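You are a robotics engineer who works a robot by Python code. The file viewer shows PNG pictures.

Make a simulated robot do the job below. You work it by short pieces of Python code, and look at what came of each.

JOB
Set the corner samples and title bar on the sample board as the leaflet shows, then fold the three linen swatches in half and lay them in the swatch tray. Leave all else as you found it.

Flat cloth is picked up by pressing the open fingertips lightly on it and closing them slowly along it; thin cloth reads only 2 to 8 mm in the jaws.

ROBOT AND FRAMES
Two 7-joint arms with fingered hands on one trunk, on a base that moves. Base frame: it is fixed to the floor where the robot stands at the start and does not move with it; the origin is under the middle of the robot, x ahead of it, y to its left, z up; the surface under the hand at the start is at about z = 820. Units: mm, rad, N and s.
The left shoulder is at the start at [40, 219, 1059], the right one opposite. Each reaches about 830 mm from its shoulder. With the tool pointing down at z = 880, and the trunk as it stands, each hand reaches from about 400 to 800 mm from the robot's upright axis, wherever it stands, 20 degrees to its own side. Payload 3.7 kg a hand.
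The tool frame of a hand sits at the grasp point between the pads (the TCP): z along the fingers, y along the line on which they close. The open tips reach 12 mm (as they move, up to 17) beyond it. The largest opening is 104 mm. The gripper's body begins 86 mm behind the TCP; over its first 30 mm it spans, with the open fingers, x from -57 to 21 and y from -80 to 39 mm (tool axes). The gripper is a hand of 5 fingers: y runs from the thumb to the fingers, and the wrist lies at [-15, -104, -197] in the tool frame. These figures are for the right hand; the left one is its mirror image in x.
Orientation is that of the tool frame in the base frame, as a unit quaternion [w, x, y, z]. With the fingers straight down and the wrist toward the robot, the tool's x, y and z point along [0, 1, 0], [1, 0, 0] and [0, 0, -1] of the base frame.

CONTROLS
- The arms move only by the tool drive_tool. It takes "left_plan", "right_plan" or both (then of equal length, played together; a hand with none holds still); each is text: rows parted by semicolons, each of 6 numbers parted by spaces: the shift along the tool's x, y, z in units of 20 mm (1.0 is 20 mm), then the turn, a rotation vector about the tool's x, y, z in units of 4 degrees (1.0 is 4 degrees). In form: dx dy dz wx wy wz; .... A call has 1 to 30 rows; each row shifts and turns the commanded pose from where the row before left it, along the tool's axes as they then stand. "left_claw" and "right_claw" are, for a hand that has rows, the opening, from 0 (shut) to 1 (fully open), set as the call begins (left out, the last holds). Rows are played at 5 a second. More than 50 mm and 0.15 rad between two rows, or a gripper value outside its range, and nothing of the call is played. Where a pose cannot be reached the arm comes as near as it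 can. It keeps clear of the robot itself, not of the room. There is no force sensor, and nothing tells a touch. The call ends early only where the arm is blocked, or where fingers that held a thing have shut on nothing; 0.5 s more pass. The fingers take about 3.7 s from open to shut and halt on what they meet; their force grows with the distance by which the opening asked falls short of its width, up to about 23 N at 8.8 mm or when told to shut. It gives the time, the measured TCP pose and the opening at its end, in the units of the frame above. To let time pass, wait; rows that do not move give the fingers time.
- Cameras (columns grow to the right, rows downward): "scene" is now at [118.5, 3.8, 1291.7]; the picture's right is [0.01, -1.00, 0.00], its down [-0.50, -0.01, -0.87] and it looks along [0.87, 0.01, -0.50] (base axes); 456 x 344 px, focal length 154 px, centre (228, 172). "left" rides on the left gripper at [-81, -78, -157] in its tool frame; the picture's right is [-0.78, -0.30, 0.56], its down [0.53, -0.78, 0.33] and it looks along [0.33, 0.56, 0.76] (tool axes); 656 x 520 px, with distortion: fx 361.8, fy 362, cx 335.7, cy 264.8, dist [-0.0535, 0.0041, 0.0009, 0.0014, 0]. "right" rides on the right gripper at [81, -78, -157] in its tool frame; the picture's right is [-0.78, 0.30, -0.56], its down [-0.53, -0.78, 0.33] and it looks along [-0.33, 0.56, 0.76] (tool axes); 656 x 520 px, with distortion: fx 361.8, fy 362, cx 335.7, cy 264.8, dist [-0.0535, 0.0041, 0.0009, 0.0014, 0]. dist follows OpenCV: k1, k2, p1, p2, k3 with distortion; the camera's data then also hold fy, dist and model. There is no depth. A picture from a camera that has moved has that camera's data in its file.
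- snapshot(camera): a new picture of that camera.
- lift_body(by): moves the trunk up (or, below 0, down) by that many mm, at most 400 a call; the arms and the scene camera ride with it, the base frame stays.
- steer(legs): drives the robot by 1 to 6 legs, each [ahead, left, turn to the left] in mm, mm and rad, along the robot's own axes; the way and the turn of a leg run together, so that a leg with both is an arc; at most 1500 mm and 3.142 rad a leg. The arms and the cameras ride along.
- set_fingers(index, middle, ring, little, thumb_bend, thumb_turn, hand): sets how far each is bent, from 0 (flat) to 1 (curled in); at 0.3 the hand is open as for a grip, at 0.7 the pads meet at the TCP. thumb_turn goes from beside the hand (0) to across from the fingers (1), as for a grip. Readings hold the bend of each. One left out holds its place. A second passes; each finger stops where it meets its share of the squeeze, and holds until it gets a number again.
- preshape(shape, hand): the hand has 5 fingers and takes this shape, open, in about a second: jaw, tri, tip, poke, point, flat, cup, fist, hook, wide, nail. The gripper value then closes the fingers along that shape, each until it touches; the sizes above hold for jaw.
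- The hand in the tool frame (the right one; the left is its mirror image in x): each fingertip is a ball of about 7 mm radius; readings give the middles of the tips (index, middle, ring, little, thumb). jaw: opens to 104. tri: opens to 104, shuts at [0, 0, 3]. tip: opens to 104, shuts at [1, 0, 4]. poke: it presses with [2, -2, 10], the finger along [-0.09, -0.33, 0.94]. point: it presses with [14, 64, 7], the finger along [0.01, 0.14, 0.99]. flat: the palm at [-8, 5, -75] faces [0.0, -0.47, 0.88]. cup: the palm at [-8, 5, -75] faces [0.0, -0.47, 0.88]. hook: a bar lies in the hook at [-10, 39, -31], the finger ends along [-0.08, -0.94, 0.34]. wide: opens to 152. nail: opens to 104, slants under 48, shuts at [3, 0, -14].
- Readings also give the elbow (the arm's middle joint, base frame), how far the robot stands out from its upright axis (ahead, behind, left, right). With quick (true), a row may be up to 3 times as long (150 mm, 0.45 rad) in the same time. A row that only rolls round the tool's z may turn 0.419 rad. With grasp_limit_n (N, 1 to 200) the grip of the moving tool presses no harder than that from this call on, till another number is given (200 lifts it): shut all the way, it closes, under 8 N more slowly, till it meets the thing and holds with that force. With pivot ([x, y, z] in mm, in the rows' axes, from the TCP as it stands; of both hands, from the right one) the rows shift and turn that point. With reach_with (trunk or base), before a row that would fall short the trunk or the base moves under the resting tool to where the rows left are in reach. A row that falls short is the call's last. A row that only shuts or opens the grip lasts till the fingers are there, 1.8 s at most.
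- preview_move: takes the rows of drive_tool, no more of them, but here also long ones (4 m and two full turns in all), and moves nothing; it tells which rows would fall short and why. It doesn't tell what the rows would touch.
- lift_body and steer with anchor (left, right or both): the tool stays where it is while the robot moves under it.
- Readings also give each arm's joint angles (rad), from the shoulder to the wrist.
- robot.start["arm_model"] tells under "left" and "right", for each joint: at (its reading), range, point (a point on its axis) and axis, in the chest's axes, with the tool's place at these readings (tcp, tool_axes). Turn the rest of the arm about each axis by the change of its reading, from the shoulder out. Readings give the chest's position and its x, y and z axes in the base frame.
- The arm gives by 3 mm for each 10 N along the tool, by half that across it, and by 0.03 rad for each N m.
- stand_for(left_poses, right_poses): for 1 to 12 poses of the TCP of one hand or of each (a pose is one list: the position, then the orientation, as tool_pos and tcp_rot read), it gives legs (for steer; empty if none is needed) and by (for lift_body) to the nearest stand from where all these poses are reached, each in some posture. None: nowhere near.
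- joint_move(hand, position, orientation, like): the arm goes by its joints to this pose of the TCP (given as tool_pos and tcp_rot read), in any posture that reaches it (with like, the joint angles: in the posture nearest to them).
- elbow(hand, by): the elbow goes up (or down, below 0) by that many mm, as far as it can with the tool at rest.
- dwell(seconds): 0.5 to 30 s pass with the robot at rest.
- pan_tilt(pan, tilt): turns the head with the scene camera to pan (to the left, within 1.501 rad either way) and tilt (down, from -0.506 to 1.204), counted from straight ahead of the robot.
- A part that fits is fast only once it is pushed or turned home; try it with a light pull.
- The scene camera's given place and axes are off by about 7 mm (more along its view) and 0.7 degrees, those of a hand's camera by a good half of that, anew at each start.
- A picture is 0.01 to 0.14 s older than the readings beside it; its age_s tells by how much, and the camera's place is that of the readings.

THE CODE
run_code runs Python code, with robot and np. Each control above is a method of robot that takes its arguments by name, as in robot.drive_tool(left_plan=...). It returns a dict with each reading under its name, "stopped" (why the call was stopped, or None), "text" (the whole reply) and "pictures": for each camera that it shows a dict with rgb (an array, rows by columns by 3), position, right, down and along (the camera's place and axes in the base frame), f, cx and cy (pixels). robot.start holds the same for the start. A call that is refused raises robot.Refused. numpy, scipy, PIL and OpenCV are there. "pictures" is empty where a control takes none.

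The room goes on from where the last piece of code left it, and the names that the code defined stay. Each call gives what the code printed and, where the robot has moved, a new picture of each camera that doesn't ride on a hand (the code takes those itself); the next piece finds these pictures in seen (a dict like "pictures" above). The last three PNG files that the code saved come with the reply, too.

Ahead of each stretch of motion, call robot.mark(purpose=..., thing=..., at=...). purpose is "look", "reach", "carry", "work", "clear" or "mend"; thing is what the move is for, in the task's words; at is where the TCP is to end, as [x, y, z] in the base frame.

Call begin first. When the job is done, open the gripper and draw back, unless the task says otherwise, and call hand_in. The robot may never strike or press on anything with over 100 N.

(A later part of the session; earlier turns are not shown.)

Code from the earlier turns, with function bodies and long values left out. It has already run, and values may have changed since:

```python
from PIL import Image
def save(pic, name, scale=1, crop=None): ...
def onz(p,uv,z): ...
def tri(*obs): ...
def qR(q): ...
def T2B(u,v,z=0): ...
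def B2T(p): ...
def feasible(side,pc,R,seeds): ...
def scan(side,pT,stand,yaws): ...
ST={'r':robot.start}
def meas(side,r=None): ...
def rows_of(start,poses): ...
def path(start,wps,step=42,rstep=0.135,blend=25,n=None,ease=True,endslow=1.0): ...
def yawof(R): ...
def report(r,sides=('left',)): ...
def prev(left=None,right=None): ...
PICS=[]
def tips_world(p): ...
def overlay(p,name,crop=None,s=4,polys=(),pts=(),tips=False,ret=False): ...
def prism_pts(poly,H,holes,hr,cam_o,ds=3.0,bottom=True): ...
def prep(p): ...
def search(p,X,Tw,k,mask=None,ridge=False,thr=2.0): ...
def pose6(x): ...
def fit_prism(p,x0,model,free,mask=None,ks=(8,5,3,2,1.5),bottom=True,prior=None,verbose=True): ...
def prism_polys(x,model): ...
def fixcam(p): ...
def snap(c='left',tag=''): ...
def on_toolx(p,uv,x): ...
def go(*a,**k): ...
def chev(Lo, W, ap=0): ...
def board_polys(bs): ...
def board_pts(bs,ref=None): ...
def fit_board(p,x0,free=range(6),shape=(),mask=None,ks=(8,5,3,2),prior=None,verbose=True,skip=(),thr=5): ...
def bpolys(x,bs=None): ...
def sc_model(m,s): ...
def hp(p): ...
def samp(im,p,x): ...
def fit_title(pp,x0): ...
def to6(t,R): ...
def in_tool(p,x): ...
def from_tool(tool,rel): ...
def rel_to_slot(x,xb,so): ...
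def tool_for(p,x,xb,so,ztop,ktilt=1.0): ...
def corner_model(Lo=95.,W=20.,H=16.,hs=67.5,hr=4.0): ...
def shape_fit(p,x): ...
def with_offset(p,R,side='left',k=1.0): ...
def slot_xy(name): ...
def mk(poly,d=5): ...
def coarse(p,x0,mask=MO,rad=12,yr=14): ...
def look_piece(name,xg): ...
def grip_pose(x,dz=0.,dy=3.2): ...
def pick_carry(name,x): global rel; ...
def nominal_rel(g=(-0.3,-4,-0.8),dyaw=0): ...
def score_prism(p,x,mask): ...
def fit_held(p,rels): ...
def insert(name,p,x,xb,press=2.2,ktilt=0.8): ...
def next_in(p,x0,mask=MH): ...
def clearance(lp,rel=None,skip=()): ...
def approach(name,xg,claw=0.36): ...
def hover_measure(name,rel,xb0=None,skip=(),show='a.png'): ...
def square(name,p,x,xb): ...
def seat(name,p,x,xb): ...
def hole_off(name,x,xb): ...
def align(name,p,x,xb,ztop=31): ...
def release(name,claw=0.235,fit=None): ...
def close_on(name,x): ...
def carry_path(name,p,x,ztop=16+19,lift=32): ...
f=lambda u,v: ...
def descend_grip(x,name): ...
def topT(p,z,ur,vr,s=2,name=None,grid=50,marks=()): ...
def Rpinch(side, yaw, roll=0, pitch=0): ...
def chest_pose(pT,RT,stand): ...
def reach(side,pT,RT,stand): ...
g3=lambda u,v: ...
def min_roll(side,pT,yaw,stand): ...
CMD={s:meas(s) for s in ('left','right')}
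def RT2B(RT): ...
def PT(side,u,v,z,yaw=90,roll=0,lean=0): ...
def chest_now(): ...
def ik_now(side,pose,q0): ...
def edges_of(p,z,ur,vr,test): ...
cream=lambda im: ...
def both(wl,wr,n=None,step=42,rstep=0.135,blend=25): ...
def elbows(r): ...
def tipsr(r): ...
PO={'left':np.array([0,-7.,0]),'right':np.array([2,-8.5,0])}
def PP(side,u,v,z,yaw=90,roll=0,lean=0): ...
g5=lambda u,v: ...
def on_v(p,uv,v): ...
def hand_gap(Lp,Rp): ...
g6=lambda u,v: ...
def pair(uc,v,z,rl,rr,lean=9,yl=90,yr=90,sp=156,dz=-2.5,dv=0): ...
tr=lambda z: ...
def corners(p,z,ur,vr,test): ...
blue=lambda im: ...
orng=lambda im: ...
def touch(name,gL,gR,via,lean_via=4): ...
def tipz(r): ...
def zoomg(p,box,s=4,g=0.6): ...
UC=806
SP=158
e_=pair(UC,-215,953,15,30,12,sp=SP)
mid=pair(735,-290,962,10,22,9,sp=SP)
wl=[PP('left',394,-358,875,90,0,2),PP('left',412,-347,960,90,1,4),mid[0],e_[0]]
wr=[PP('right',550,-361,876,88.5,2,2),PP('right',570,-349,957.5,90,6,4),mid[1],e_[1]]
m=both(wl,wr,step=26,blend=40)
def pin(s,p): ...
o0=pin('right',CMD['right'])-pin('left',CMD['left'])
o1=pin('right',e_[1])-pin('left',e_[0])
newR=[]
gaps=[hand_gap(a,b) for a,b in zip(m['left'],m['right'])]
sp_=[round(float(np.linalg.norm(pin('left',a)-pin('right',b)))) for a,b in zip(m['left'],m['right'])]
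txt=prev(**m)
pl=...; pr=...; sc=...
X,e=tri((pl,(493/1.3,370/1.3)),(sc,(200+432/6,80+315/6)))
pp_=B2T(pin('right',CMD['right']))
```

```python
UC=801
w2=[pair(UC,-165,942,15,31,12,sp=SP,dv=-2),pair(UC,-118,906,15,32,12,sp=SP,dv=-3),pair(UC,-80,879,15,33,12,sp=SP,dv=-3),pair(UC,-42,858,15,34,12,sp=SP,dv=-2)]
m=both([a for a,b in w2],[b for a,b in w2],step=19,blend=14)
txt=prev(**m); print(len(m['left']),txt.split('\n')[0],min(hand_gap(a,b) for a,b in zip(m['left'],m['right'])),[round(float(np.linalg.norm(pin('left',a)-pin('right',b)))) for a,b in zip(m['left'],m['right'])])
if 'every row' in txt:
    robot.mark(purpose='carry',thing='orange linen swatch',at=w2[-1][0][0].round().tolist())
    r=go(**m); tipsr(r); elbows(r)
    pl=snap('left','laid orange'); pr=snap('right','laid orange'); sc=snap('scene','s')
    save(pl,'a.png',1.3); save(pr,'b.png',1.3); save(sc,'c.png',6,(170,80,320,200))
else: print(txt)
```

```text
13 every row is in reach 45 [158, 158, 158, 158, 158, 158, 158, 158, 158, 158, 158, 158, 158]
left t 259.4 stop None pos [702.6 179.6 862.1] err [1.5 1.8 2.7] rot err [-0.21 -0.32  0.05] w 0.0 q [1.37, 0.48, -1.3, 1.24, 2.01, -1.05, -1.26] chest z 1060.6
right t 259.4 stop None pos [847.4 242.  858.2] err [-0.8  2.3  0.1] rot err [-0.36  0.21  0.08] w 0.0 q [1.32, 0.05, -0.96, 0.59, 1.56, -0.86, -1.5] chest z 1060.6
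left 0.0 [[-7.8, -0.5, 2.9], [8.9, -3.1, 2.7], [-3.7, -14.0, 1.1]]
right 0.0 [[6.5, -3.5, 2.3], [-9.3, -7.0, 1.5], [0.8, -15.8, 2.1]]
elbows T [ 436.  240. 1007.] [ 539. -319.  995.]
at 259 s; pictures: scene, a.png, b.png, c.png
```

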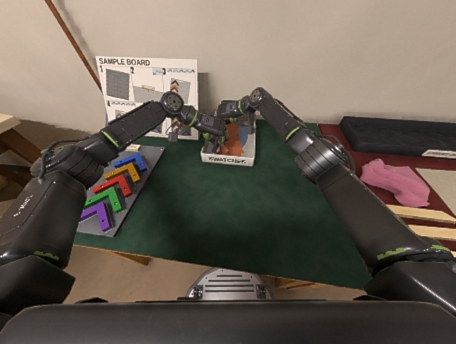

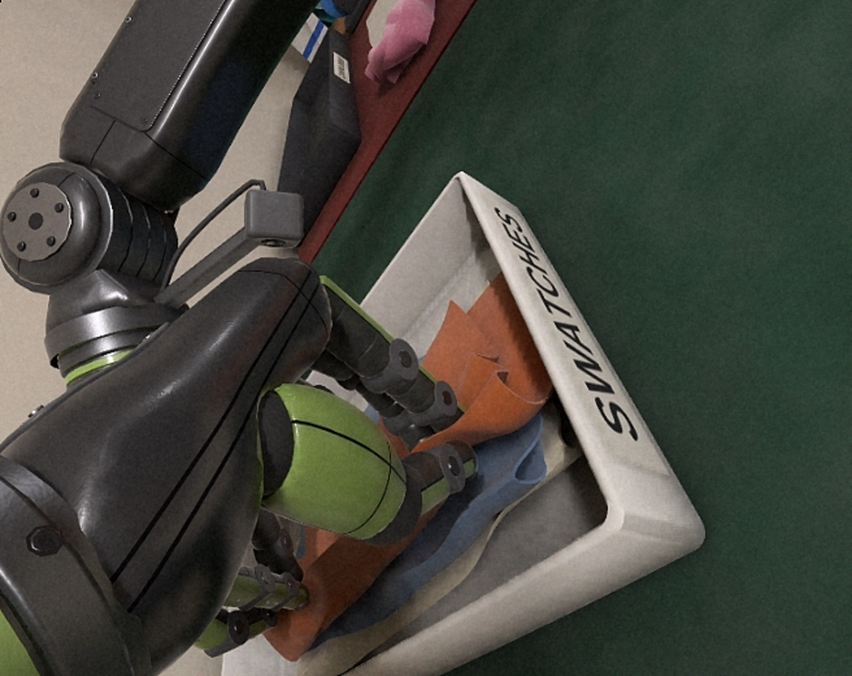

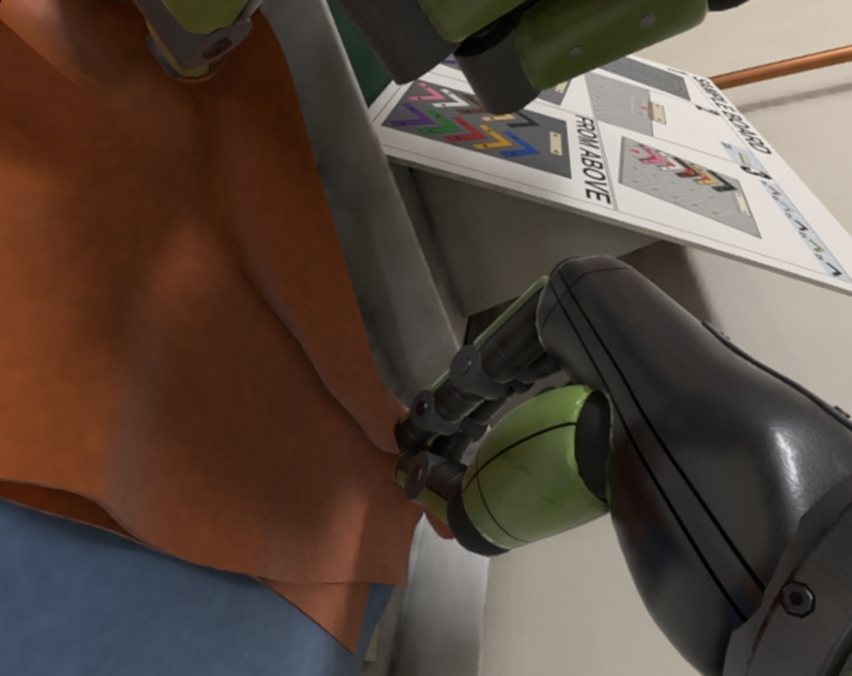

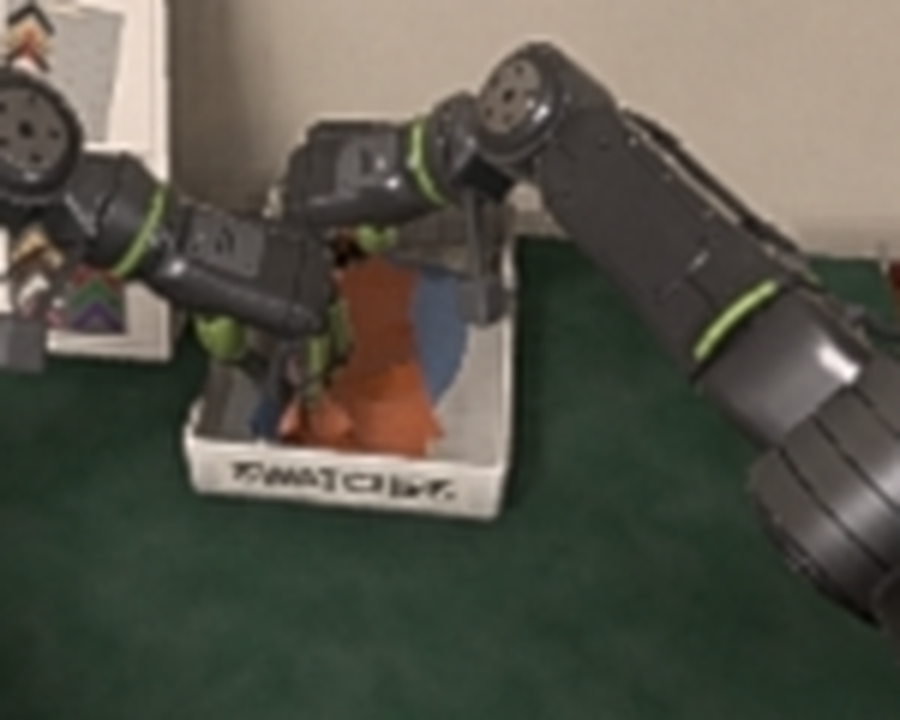

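```python
a_=topT(pl,836,(640,990),(-200,50),2.2); b_=topT(pr,833,(640,990),(-200,50),2.2); c_=topT(sc,836,(640,990),(-200,50),2.2)
Image.fromarray(np.hstack([a_,b_,c_])).save('a.png')
Image.fromarray(zoomg(pl,(190,180,470,520),3,0.7)).save('b.png'); Image.fromarray(zoomg(pr,(0,0,400,520),1.9,0.55)).save('c.png')
print(B2T(pin('left',CMD['left'])).round(),B2T(pin('right',CMD['right'])).round())
```

```text
[722. -42. 858.] [880. -44. 856.]
at 259 s; pictures: a.png, b.png, c.png
```

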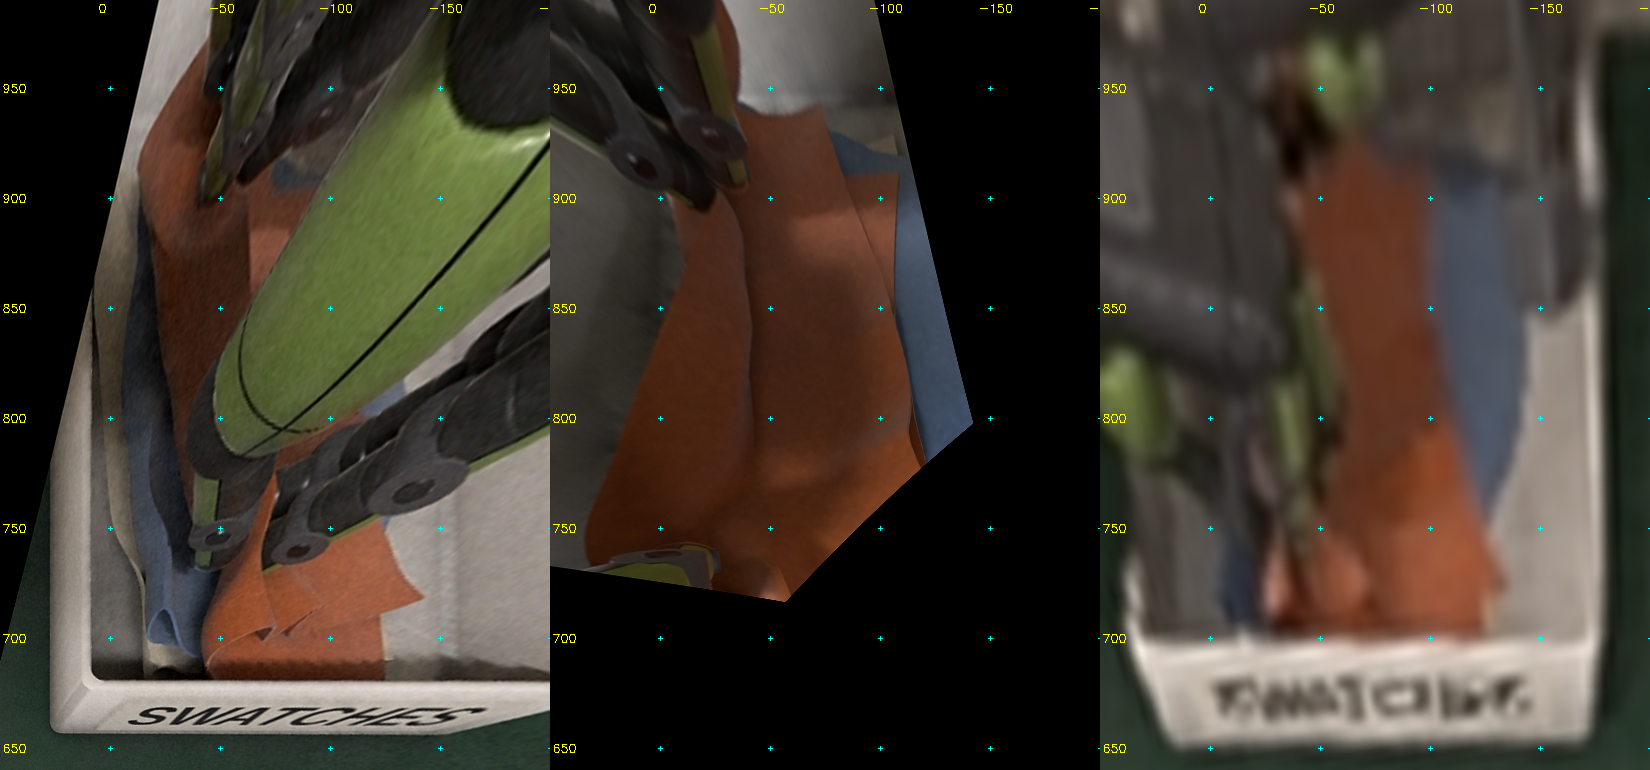

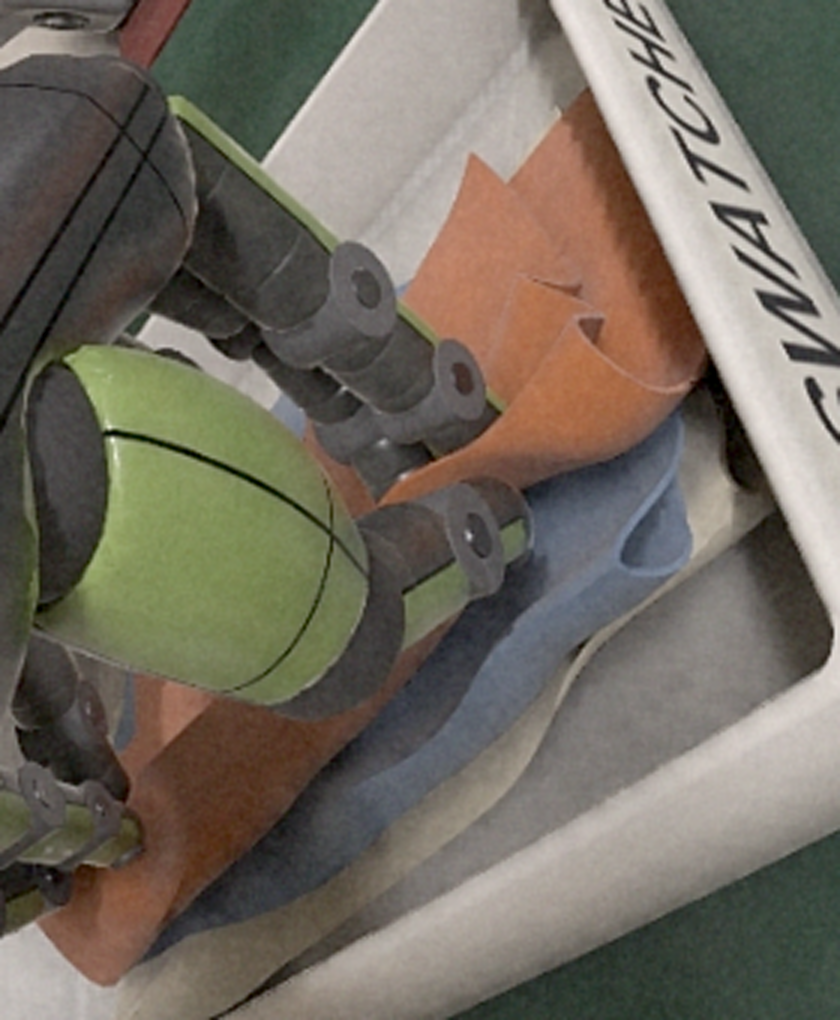

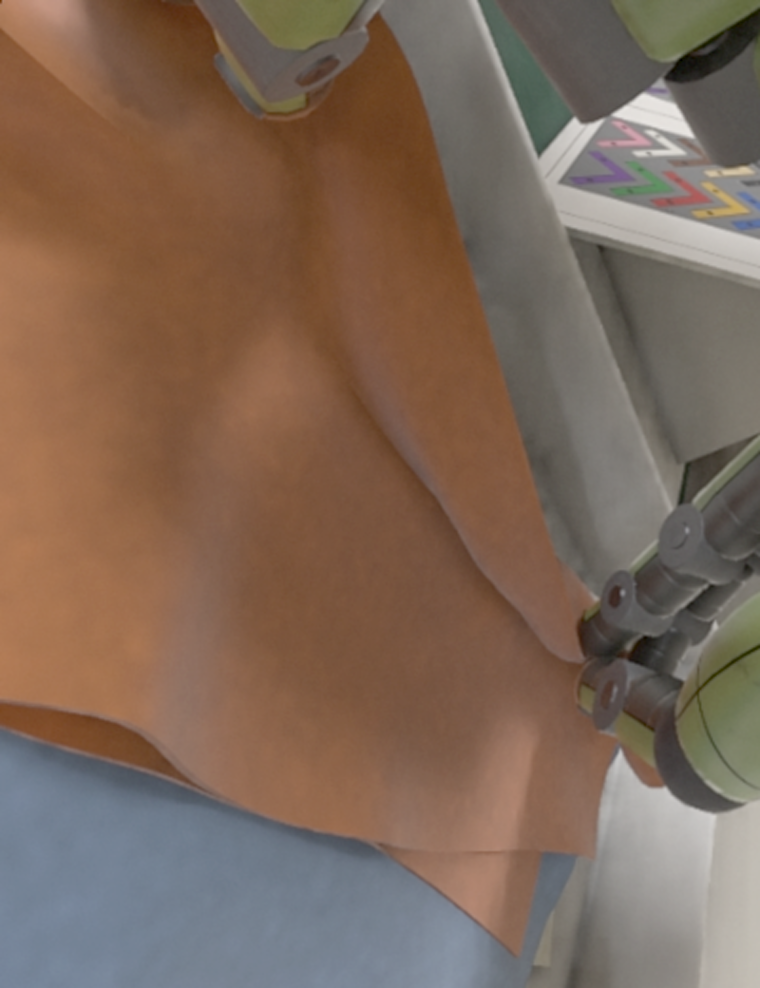

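```python
c1=pair(UC,-46,895,15,34,12,sp=SP,dv=-3); c2=pair(UC-8,-75,950,15,32,12,sp=SP,dv=-4)
robot.mark(purpose='clear',thing='orange linen swatch',at=c2[0][0].round().tolist())
r=go(left=[CMD['left']],right=[CMD['right']],lc=0.3,rc=0.3); tipsr(r)
m=both([c1[0],c2[0]],[c1[1],c2[1]],step=24,blend=20)
txt=prev(**m); print(len(m['left']),txt.split('\n')[0])
if 'every row' in txt:
    r=go(**m)
    pl=snap('left','after orange'); pr=snap('right','after orange'); sc=snap('scene','s')
    a_=topT(pl,836,(640,990),(-200,50),2.2); b_=topT(pr,833,(640,990),(-200,50),2.2); c_=topT(sc,835,(640,990),(-200,50),2.2)
    Image.fromarray(np.hstack([a_,b_,c_])).save('a.png'); save(pl,'b.png',1.3); save(pr,'c.png',1.3)
```

```text
left t 261.2 stop None pos [700.2 177.2 859.6] err [-0.9 -0.6  0.2] rot err [-0.02  0.16 -0.09] w 31.8 q [1.36, 0.48, -1.3, 1.25, 2.0, -1.05, -1.25] chest z 1060.6
right t 261.2 stop None pos [849.6 238.5 857.7] err [ 1.4 -1.2 -0.4] rot err [-0.23  0.12  0.1 ] w 32.8 q [1.32, 0.06, -0.96, 0.6, 1.56, -0.86, -1.5] chest z 1060.6
left 31.8 [[-8.5, 22.7, 4.2], [8.7, 23.3, 4.5], [-0.8, -23.1, 3.1]]
right 32.8 [[8.2, 23.3, 3.9], [-8.4, 22.9, 4.5], [-0.1, -24.8, 3.3]]
6 every row is in reach
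left t 263.0 stop None pos [703.  143.7 951.6] err [-0.7 -0.2  0.2] rot err [ 0.09  0.18 -0.07] w 31.8 q [1.54, 0.43, -1.3, 1.28, 2.02, -1.11, -1.06] chest z 1060.5
right t 263.0 stop None pos [852.9 202.9 950.6] err [ 1.4 -1.1  0.5] rot err [ 0.13 -0.11 -0.08] w 32.8 q [1.44, 0.19, -0.97, 0.77, 1.57, -1.01, -1.31] chest z 1060.5
at 263 s; pictures: scene, a.png, b.png, c.png
```

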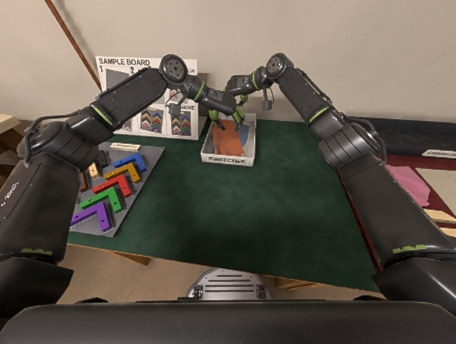

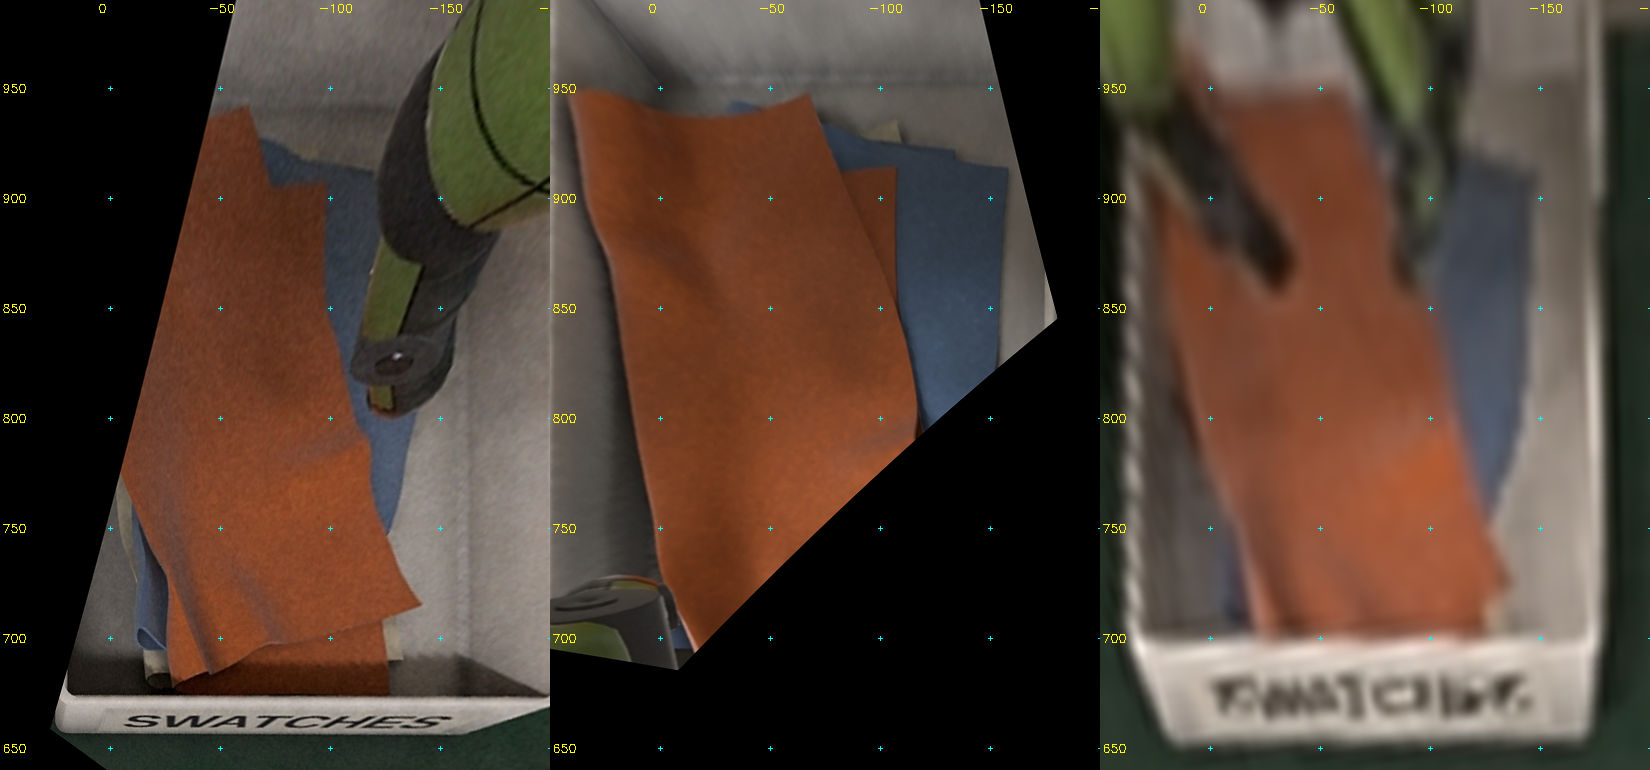

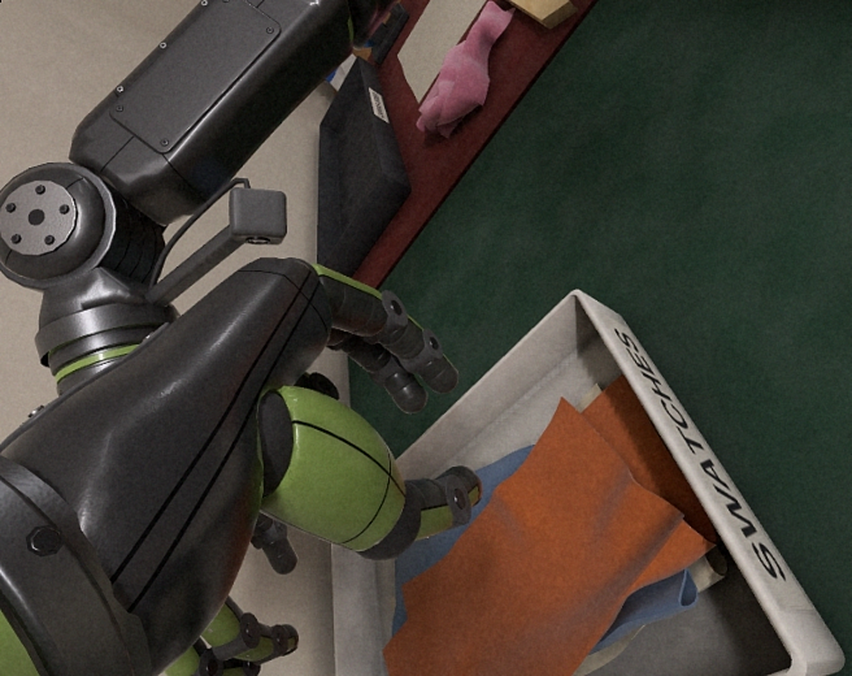

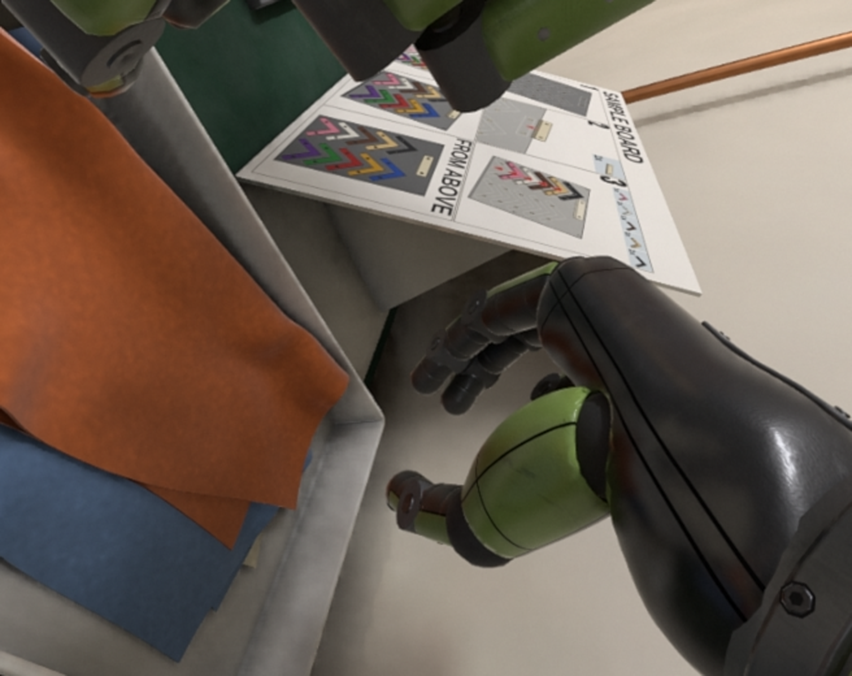

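```python
def last(tag,cam): return [p for p in PICS if p['tag']==tag and p['cam']==cam][-1]
pl0,pr0=last('laid orange','left'),last('laid orange','right')
def T3(*obs):
    X,e=tri(*[(p,(uv[0]/1.3,uv[1]/1.3)) for p,uv in obs]); return B2T(X).round(1),e
print('near top',T3((pl0,(452,300)),(pl,(562,397))))
print('near top/bottom crossing',T3((pl0,(469,313)),(pl,(581,413))))
print('far bottom',T3((pr0,(356,655)),(pr,(231,548))), T3((pl,(403,587)),(pr,(231,548))))
print('far top',T3((pr0,(406,583)),(pr,(297,510))),T3((pl,(385,648)),(pr,(297,510))))
print('blue far top',T3((last('after blue','right'),(209,617)),(pr,(179,661))))
print('blue near top',T3((last('after blue','left'),(624,414)),(last('laid blue','left'),(482,278))))
Image.fromarray(zoomg(pl,(280,250,620,520),3.2,0.7)).save('a.png'); Image.fromarray(zoomg(pr,(0,150,320,520),3,0.6)).save('b.png')
```

```text
near top (array([ 716. , -140.3,  836.4]), [1.0, 1.0])
near top/bottom crossing (array([ 710.8, -125.3,  832.4]), [0.8, 0.8])
far bottom (array([ 913.4, -107.5,  833. ]), [0.6, 0.6]) (array([ 922.8, -103.1,  823.3]), [0.0, 0.0])
far top (array([956.2, -65. , 826.8]), [1.6, 1.6]) (array([951.4, -65.8, 829.2]), [1.7, 1.7])
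blue far top (array([ 964.7, -151.1,  779.3]), [0.2, 0.2])
blue near top (array([ 689.2, -124.8,  835.2]), [4.7, 4.7])
at 263 s; pictures: a.png, b.png
```

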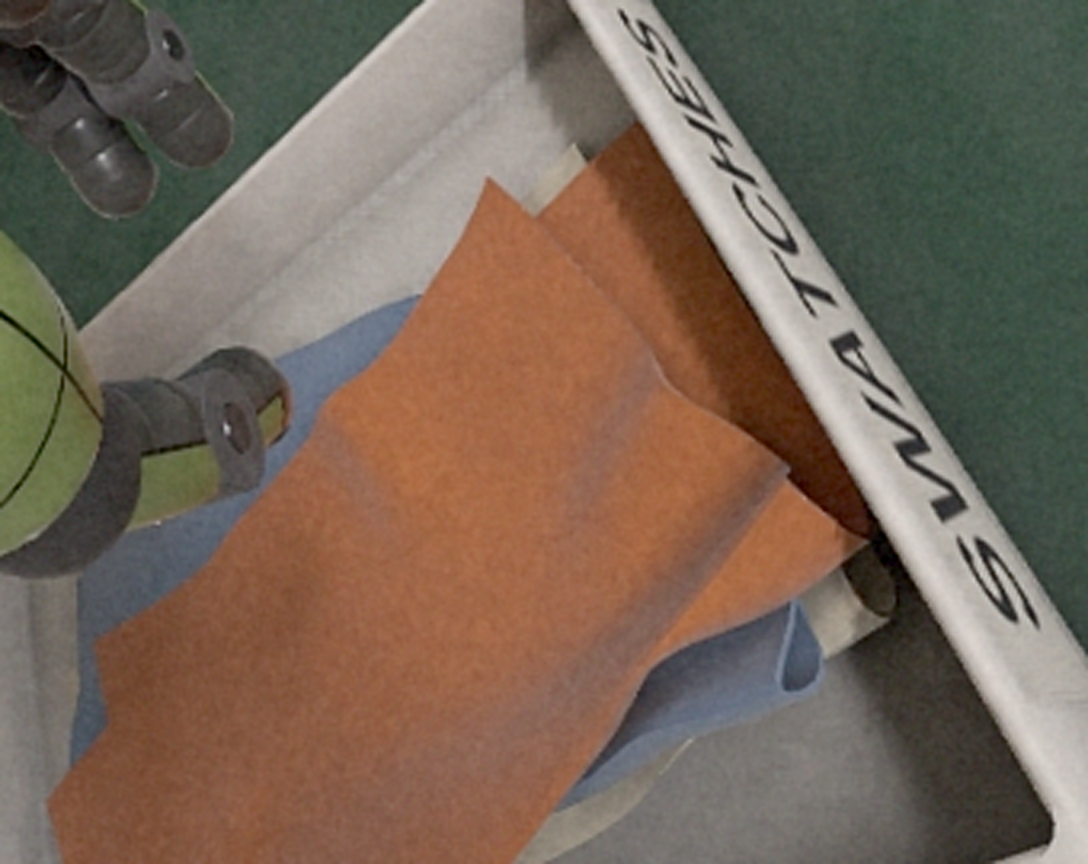

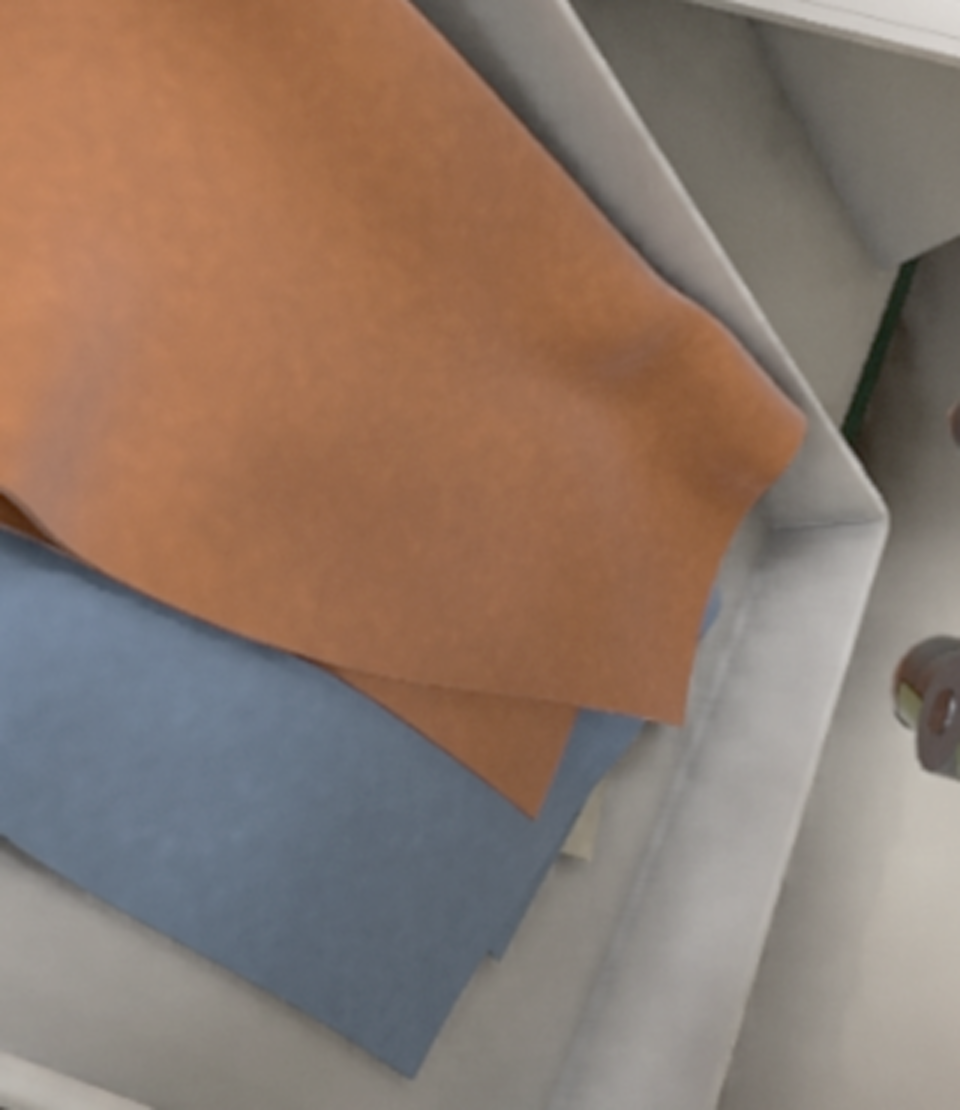

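```python
robot.mark(purpose='mend',thing='orange linen swatch',at=T2B(745,-113,840).round().tolist())
r=robot.preshape(shape='poke',hand='right'); r=robot.preshape(shape='poke',hand='left'); ST['r']=r
for s in ('left','right'): print(s,r[s+'_shape'],r[s+'_bend'],r[s+'_fingertips'],r[s+'_gripper_width'],meas(s,r)[0]-CMD[s][0])
pl=snap('left','poke'); pr=snap('right','poke')
a_=topT(pl,831,(640,990),(-200,50),2.4); b_=topT(pr,827,(640,990),(-200,50),2.4)
Image.fromarray(np.hstack([a_,b_])).save('a.png'); save(pl,'b.png',1.2); save(pr,'c.png',1.2)
```

```text
left poke [0.71, 0.9, 0.92, 0.92, 1.0, 0.95] [[-2.2, 2.8, 3.7], [9.5, -3.3, -41.6], [24.7, -7.2, -49.7], [38.4, -8.6, -54.6], [-9.9, 0.2, -39.1]] 0.0 [-0.93813566 -0.00905234  0.0942091 ]
right poke [0.71, 0.93, 0.95, 0.96, 1.0, 1.0] [[3.1, 0.4, 2.5], [-9.1, -2.7, -47.0], [-24.7, -7.3, -55.1], [-37.5, -7.8, -61.9], [6.1, -3.0, -41.4]] 0.0 [ 1.0678784  -0.75792243  0.34144901]
at 266 s; pictures: scene, a.png, b.png, c.png
```

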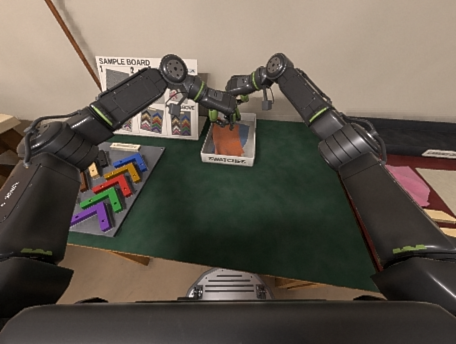

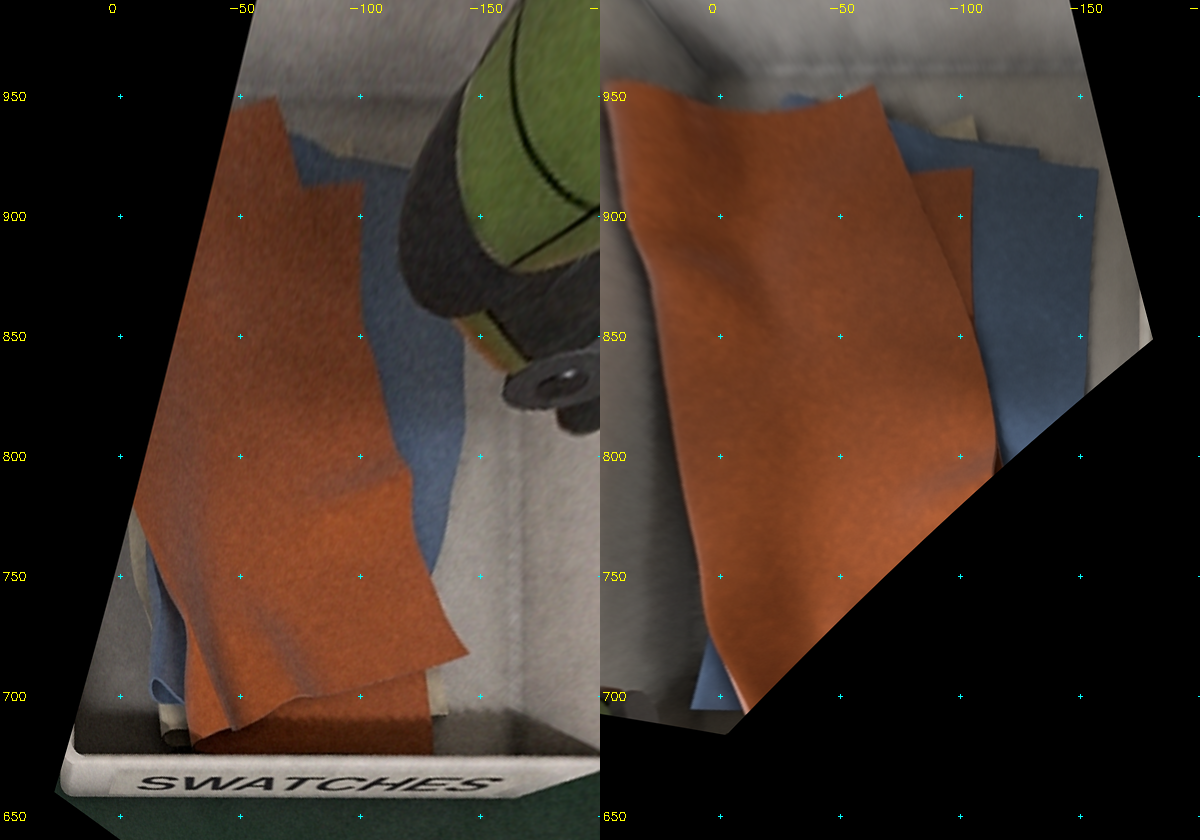

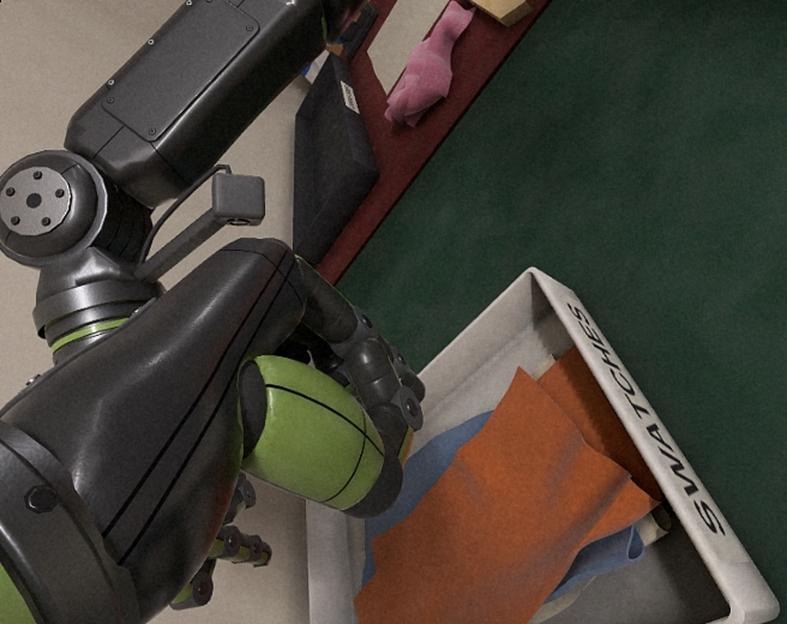

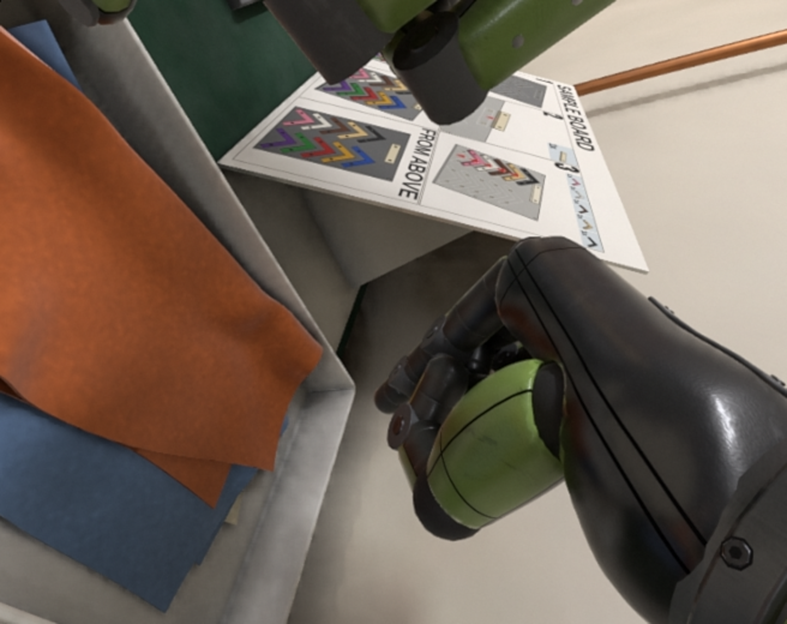

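```python
TIP={'left':np.array([-2.3,1.5,3.3]),'right':np.array([2.6,0.8,3.0])}
def FT(side,u,v,z,yaw=90,roll=0,lean=0):
    p,R=PT(side,u,v,z,yaw,roll,lean); return p-R@TIP[side],R
def tipT(side,r):
    p,R=meas(side,r); return B2T(p+R@np.array(r[side+'_fingertips'][0])).round(1)
LO=dict(roll=8,lean=15); RO=dict(roll=36,lean=12)
wl=[FT('left',742,-112,885,**LO),FT('left',745,-115,848,**LO)]
wr=[FT('right',902,-94,885,**RO),FT('right',907,-96,844,**RO)]
m=both(wl,wr,step=24,blend=20)
gaps=[hand_gap(a,b) for a,b in zip(m['left'],m['right'])]
txt=prev(**m); print(len(m['left']),txt.split('\n')[0],gaps)
print('at depth',hand_gap(FT('left',745,-115,835,**LO),FT('right',907,-96,830,**RO)),hand_gap(FT('left',699,-102,835,**LO),FT('right',907,-96,830,**RO)))
print(prev(right=path(CMD['right'],wr+[FT('right',907,-96,826,**RO)],step=24)).split('\n')[0])
if 'every row' in txt and min(gaps)>22:
    robot.mark(purpose='mend',thing='orange linen swatch',at=wl[-1][0].round().tolist())
    r=go(**m); print(tipT('left',r),tipT('right',r)); elbows(r)
    pl=snap('left','hover'); pr=snap('right','hover')
    a_=topT(pl,831,(640,990),(-200,50),2.4,marks=[(745,-115)]); b_=topT(pr,827,(640,990),(-200,50),2.4,marks=[(907,-96)])
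    Image.fromarray(np.hstack([a_,b_])).save('a.png'); save(pl,'b.png',1.3); save(pr,'c.png',1.3)
else: print(txt)
```

```text
7 every row is in reach [48, 47, 47, 46, 45, 44, 44]
at depth 44 56
every row is in reach
left t 268.5 stop None pos [744.9 124.6 851.4] err [-0.  -0.3  0.3] rot err [ 0.08 -0.01  0.06] w 0.0 q [1.36, 0.22, -1.26, 0.9, 2.04, -1.15, -1.28] chest z 1060.6
right t 268.5 stop None pos [893.8 188.4 847.3] err [ 1.  -0.9 -0.5] rot err [-0.09  0.43  0.2 ] w 0.0 q [1.31, 0.12, -0.86, 0.49, 1.63, -0.92, -1.72] chest z 1060.6
[ 744.6 -114.3  848. ] [907.  -97.7 843.6]
elbows T [ 470.  163. 1002.] [ 542. -341.  993.]
at 269 s; pictures: scene, a.png, b.png, c.png
```

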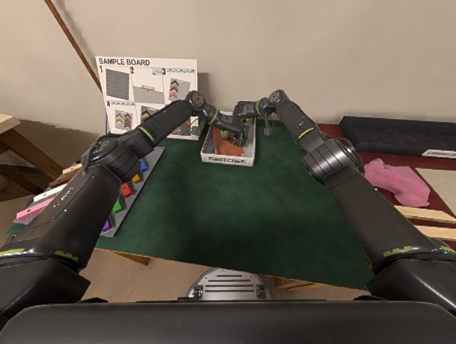

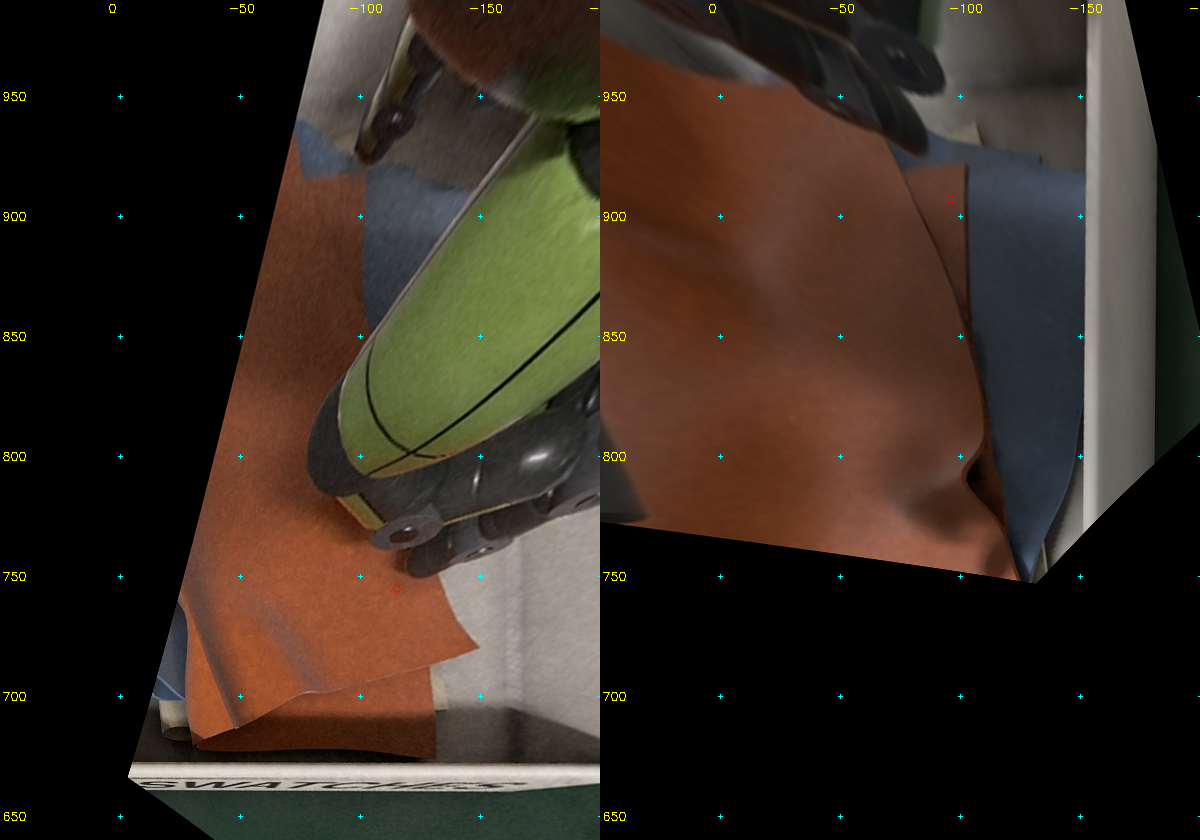

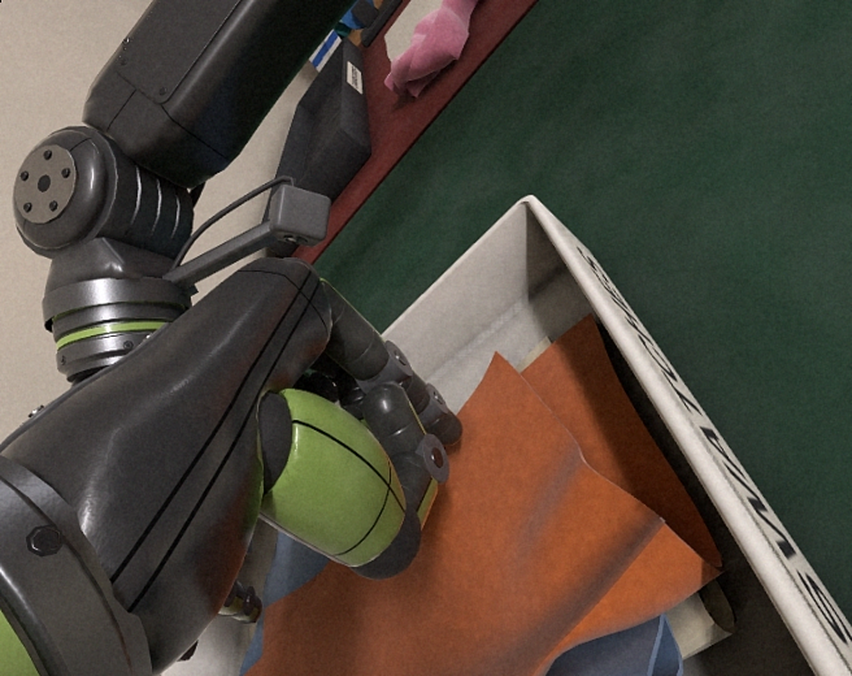

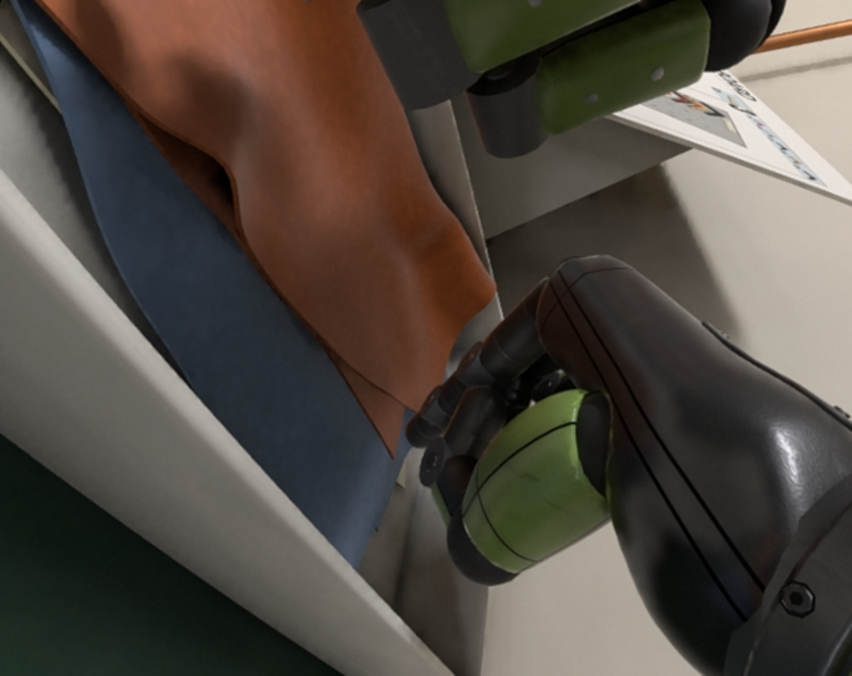

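```python
pa_l,pa_r=last('after orange','left'),last('after orange','right')
fb,e=T3((pa_r,(231,548)),(pr,(394,458))); print('far bottom',fb,e)
print('near top',T3((pa_l,(562,397)),(pl,(497,352))),'cream corner',T3((pa_l,(597,383)),(pl,(549,336))))
print('near bottom',B2T(onz(pl,(593/1.3,316/1.3),831)).round(1))
pinu,pinv=fb[0]-11,fb[1]+8.5
gR=FT('right',pinu,pinv,830,**RO); gL=FT('left',745,-115,835,**LO)
m=both([gL],[gR],n=4)
print(pinu,pinv,prev(**m).split('\n')[0])
r=go(**m); print(tipT('left',r),tipT('right',r),r['left_bend'][0],r['right_bend'][0])
pl=snap('left','touch'); pr=snap('right','touch')
Image.fromarray(np.hstack([zoomg(pl,(270,220,520,470),3,0.7),zoomg(pr,(150,170,400,420),3,0.6)])).save('a.png')
```

```text
far bottom [ 916.7 -105.6  829.9] [0.0, 0.0]
near top (array([ 714.5, -138.6,  839.3]), [0.9, 0.9]) cream corner (array([ 695. , -139.9,  826.1]), [0.6, 0.6])
near bottom [ 674. -129.  831.]
905.7 -97.1 every row is in reach
left t 269.8 stop None pos [744.5 125.  840.4] err [-0.4  0.1  2.3] rot err [ 0.08 -0.01  0.06] w 0.0 q [1.34, 0.21, -1.26, 0.89, 2.03, -1.14, -1.31] chest z 1060.5
right t 269.8 stop None pos [892.6 187.4 835.1] err [ 0.7 -0.5  1.3] rot err [-0.04  0.34  0.08] w 0.0 q [1.29, 0.11, -0.85, 0.48, 1.63, -0.9, -1.75] chest z 1060.5
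[ 745.1 -114.9  837.7] [907.1 -99.4 831.2] 0.71 0.71
at 270 s; pictures: scene, a.png
```

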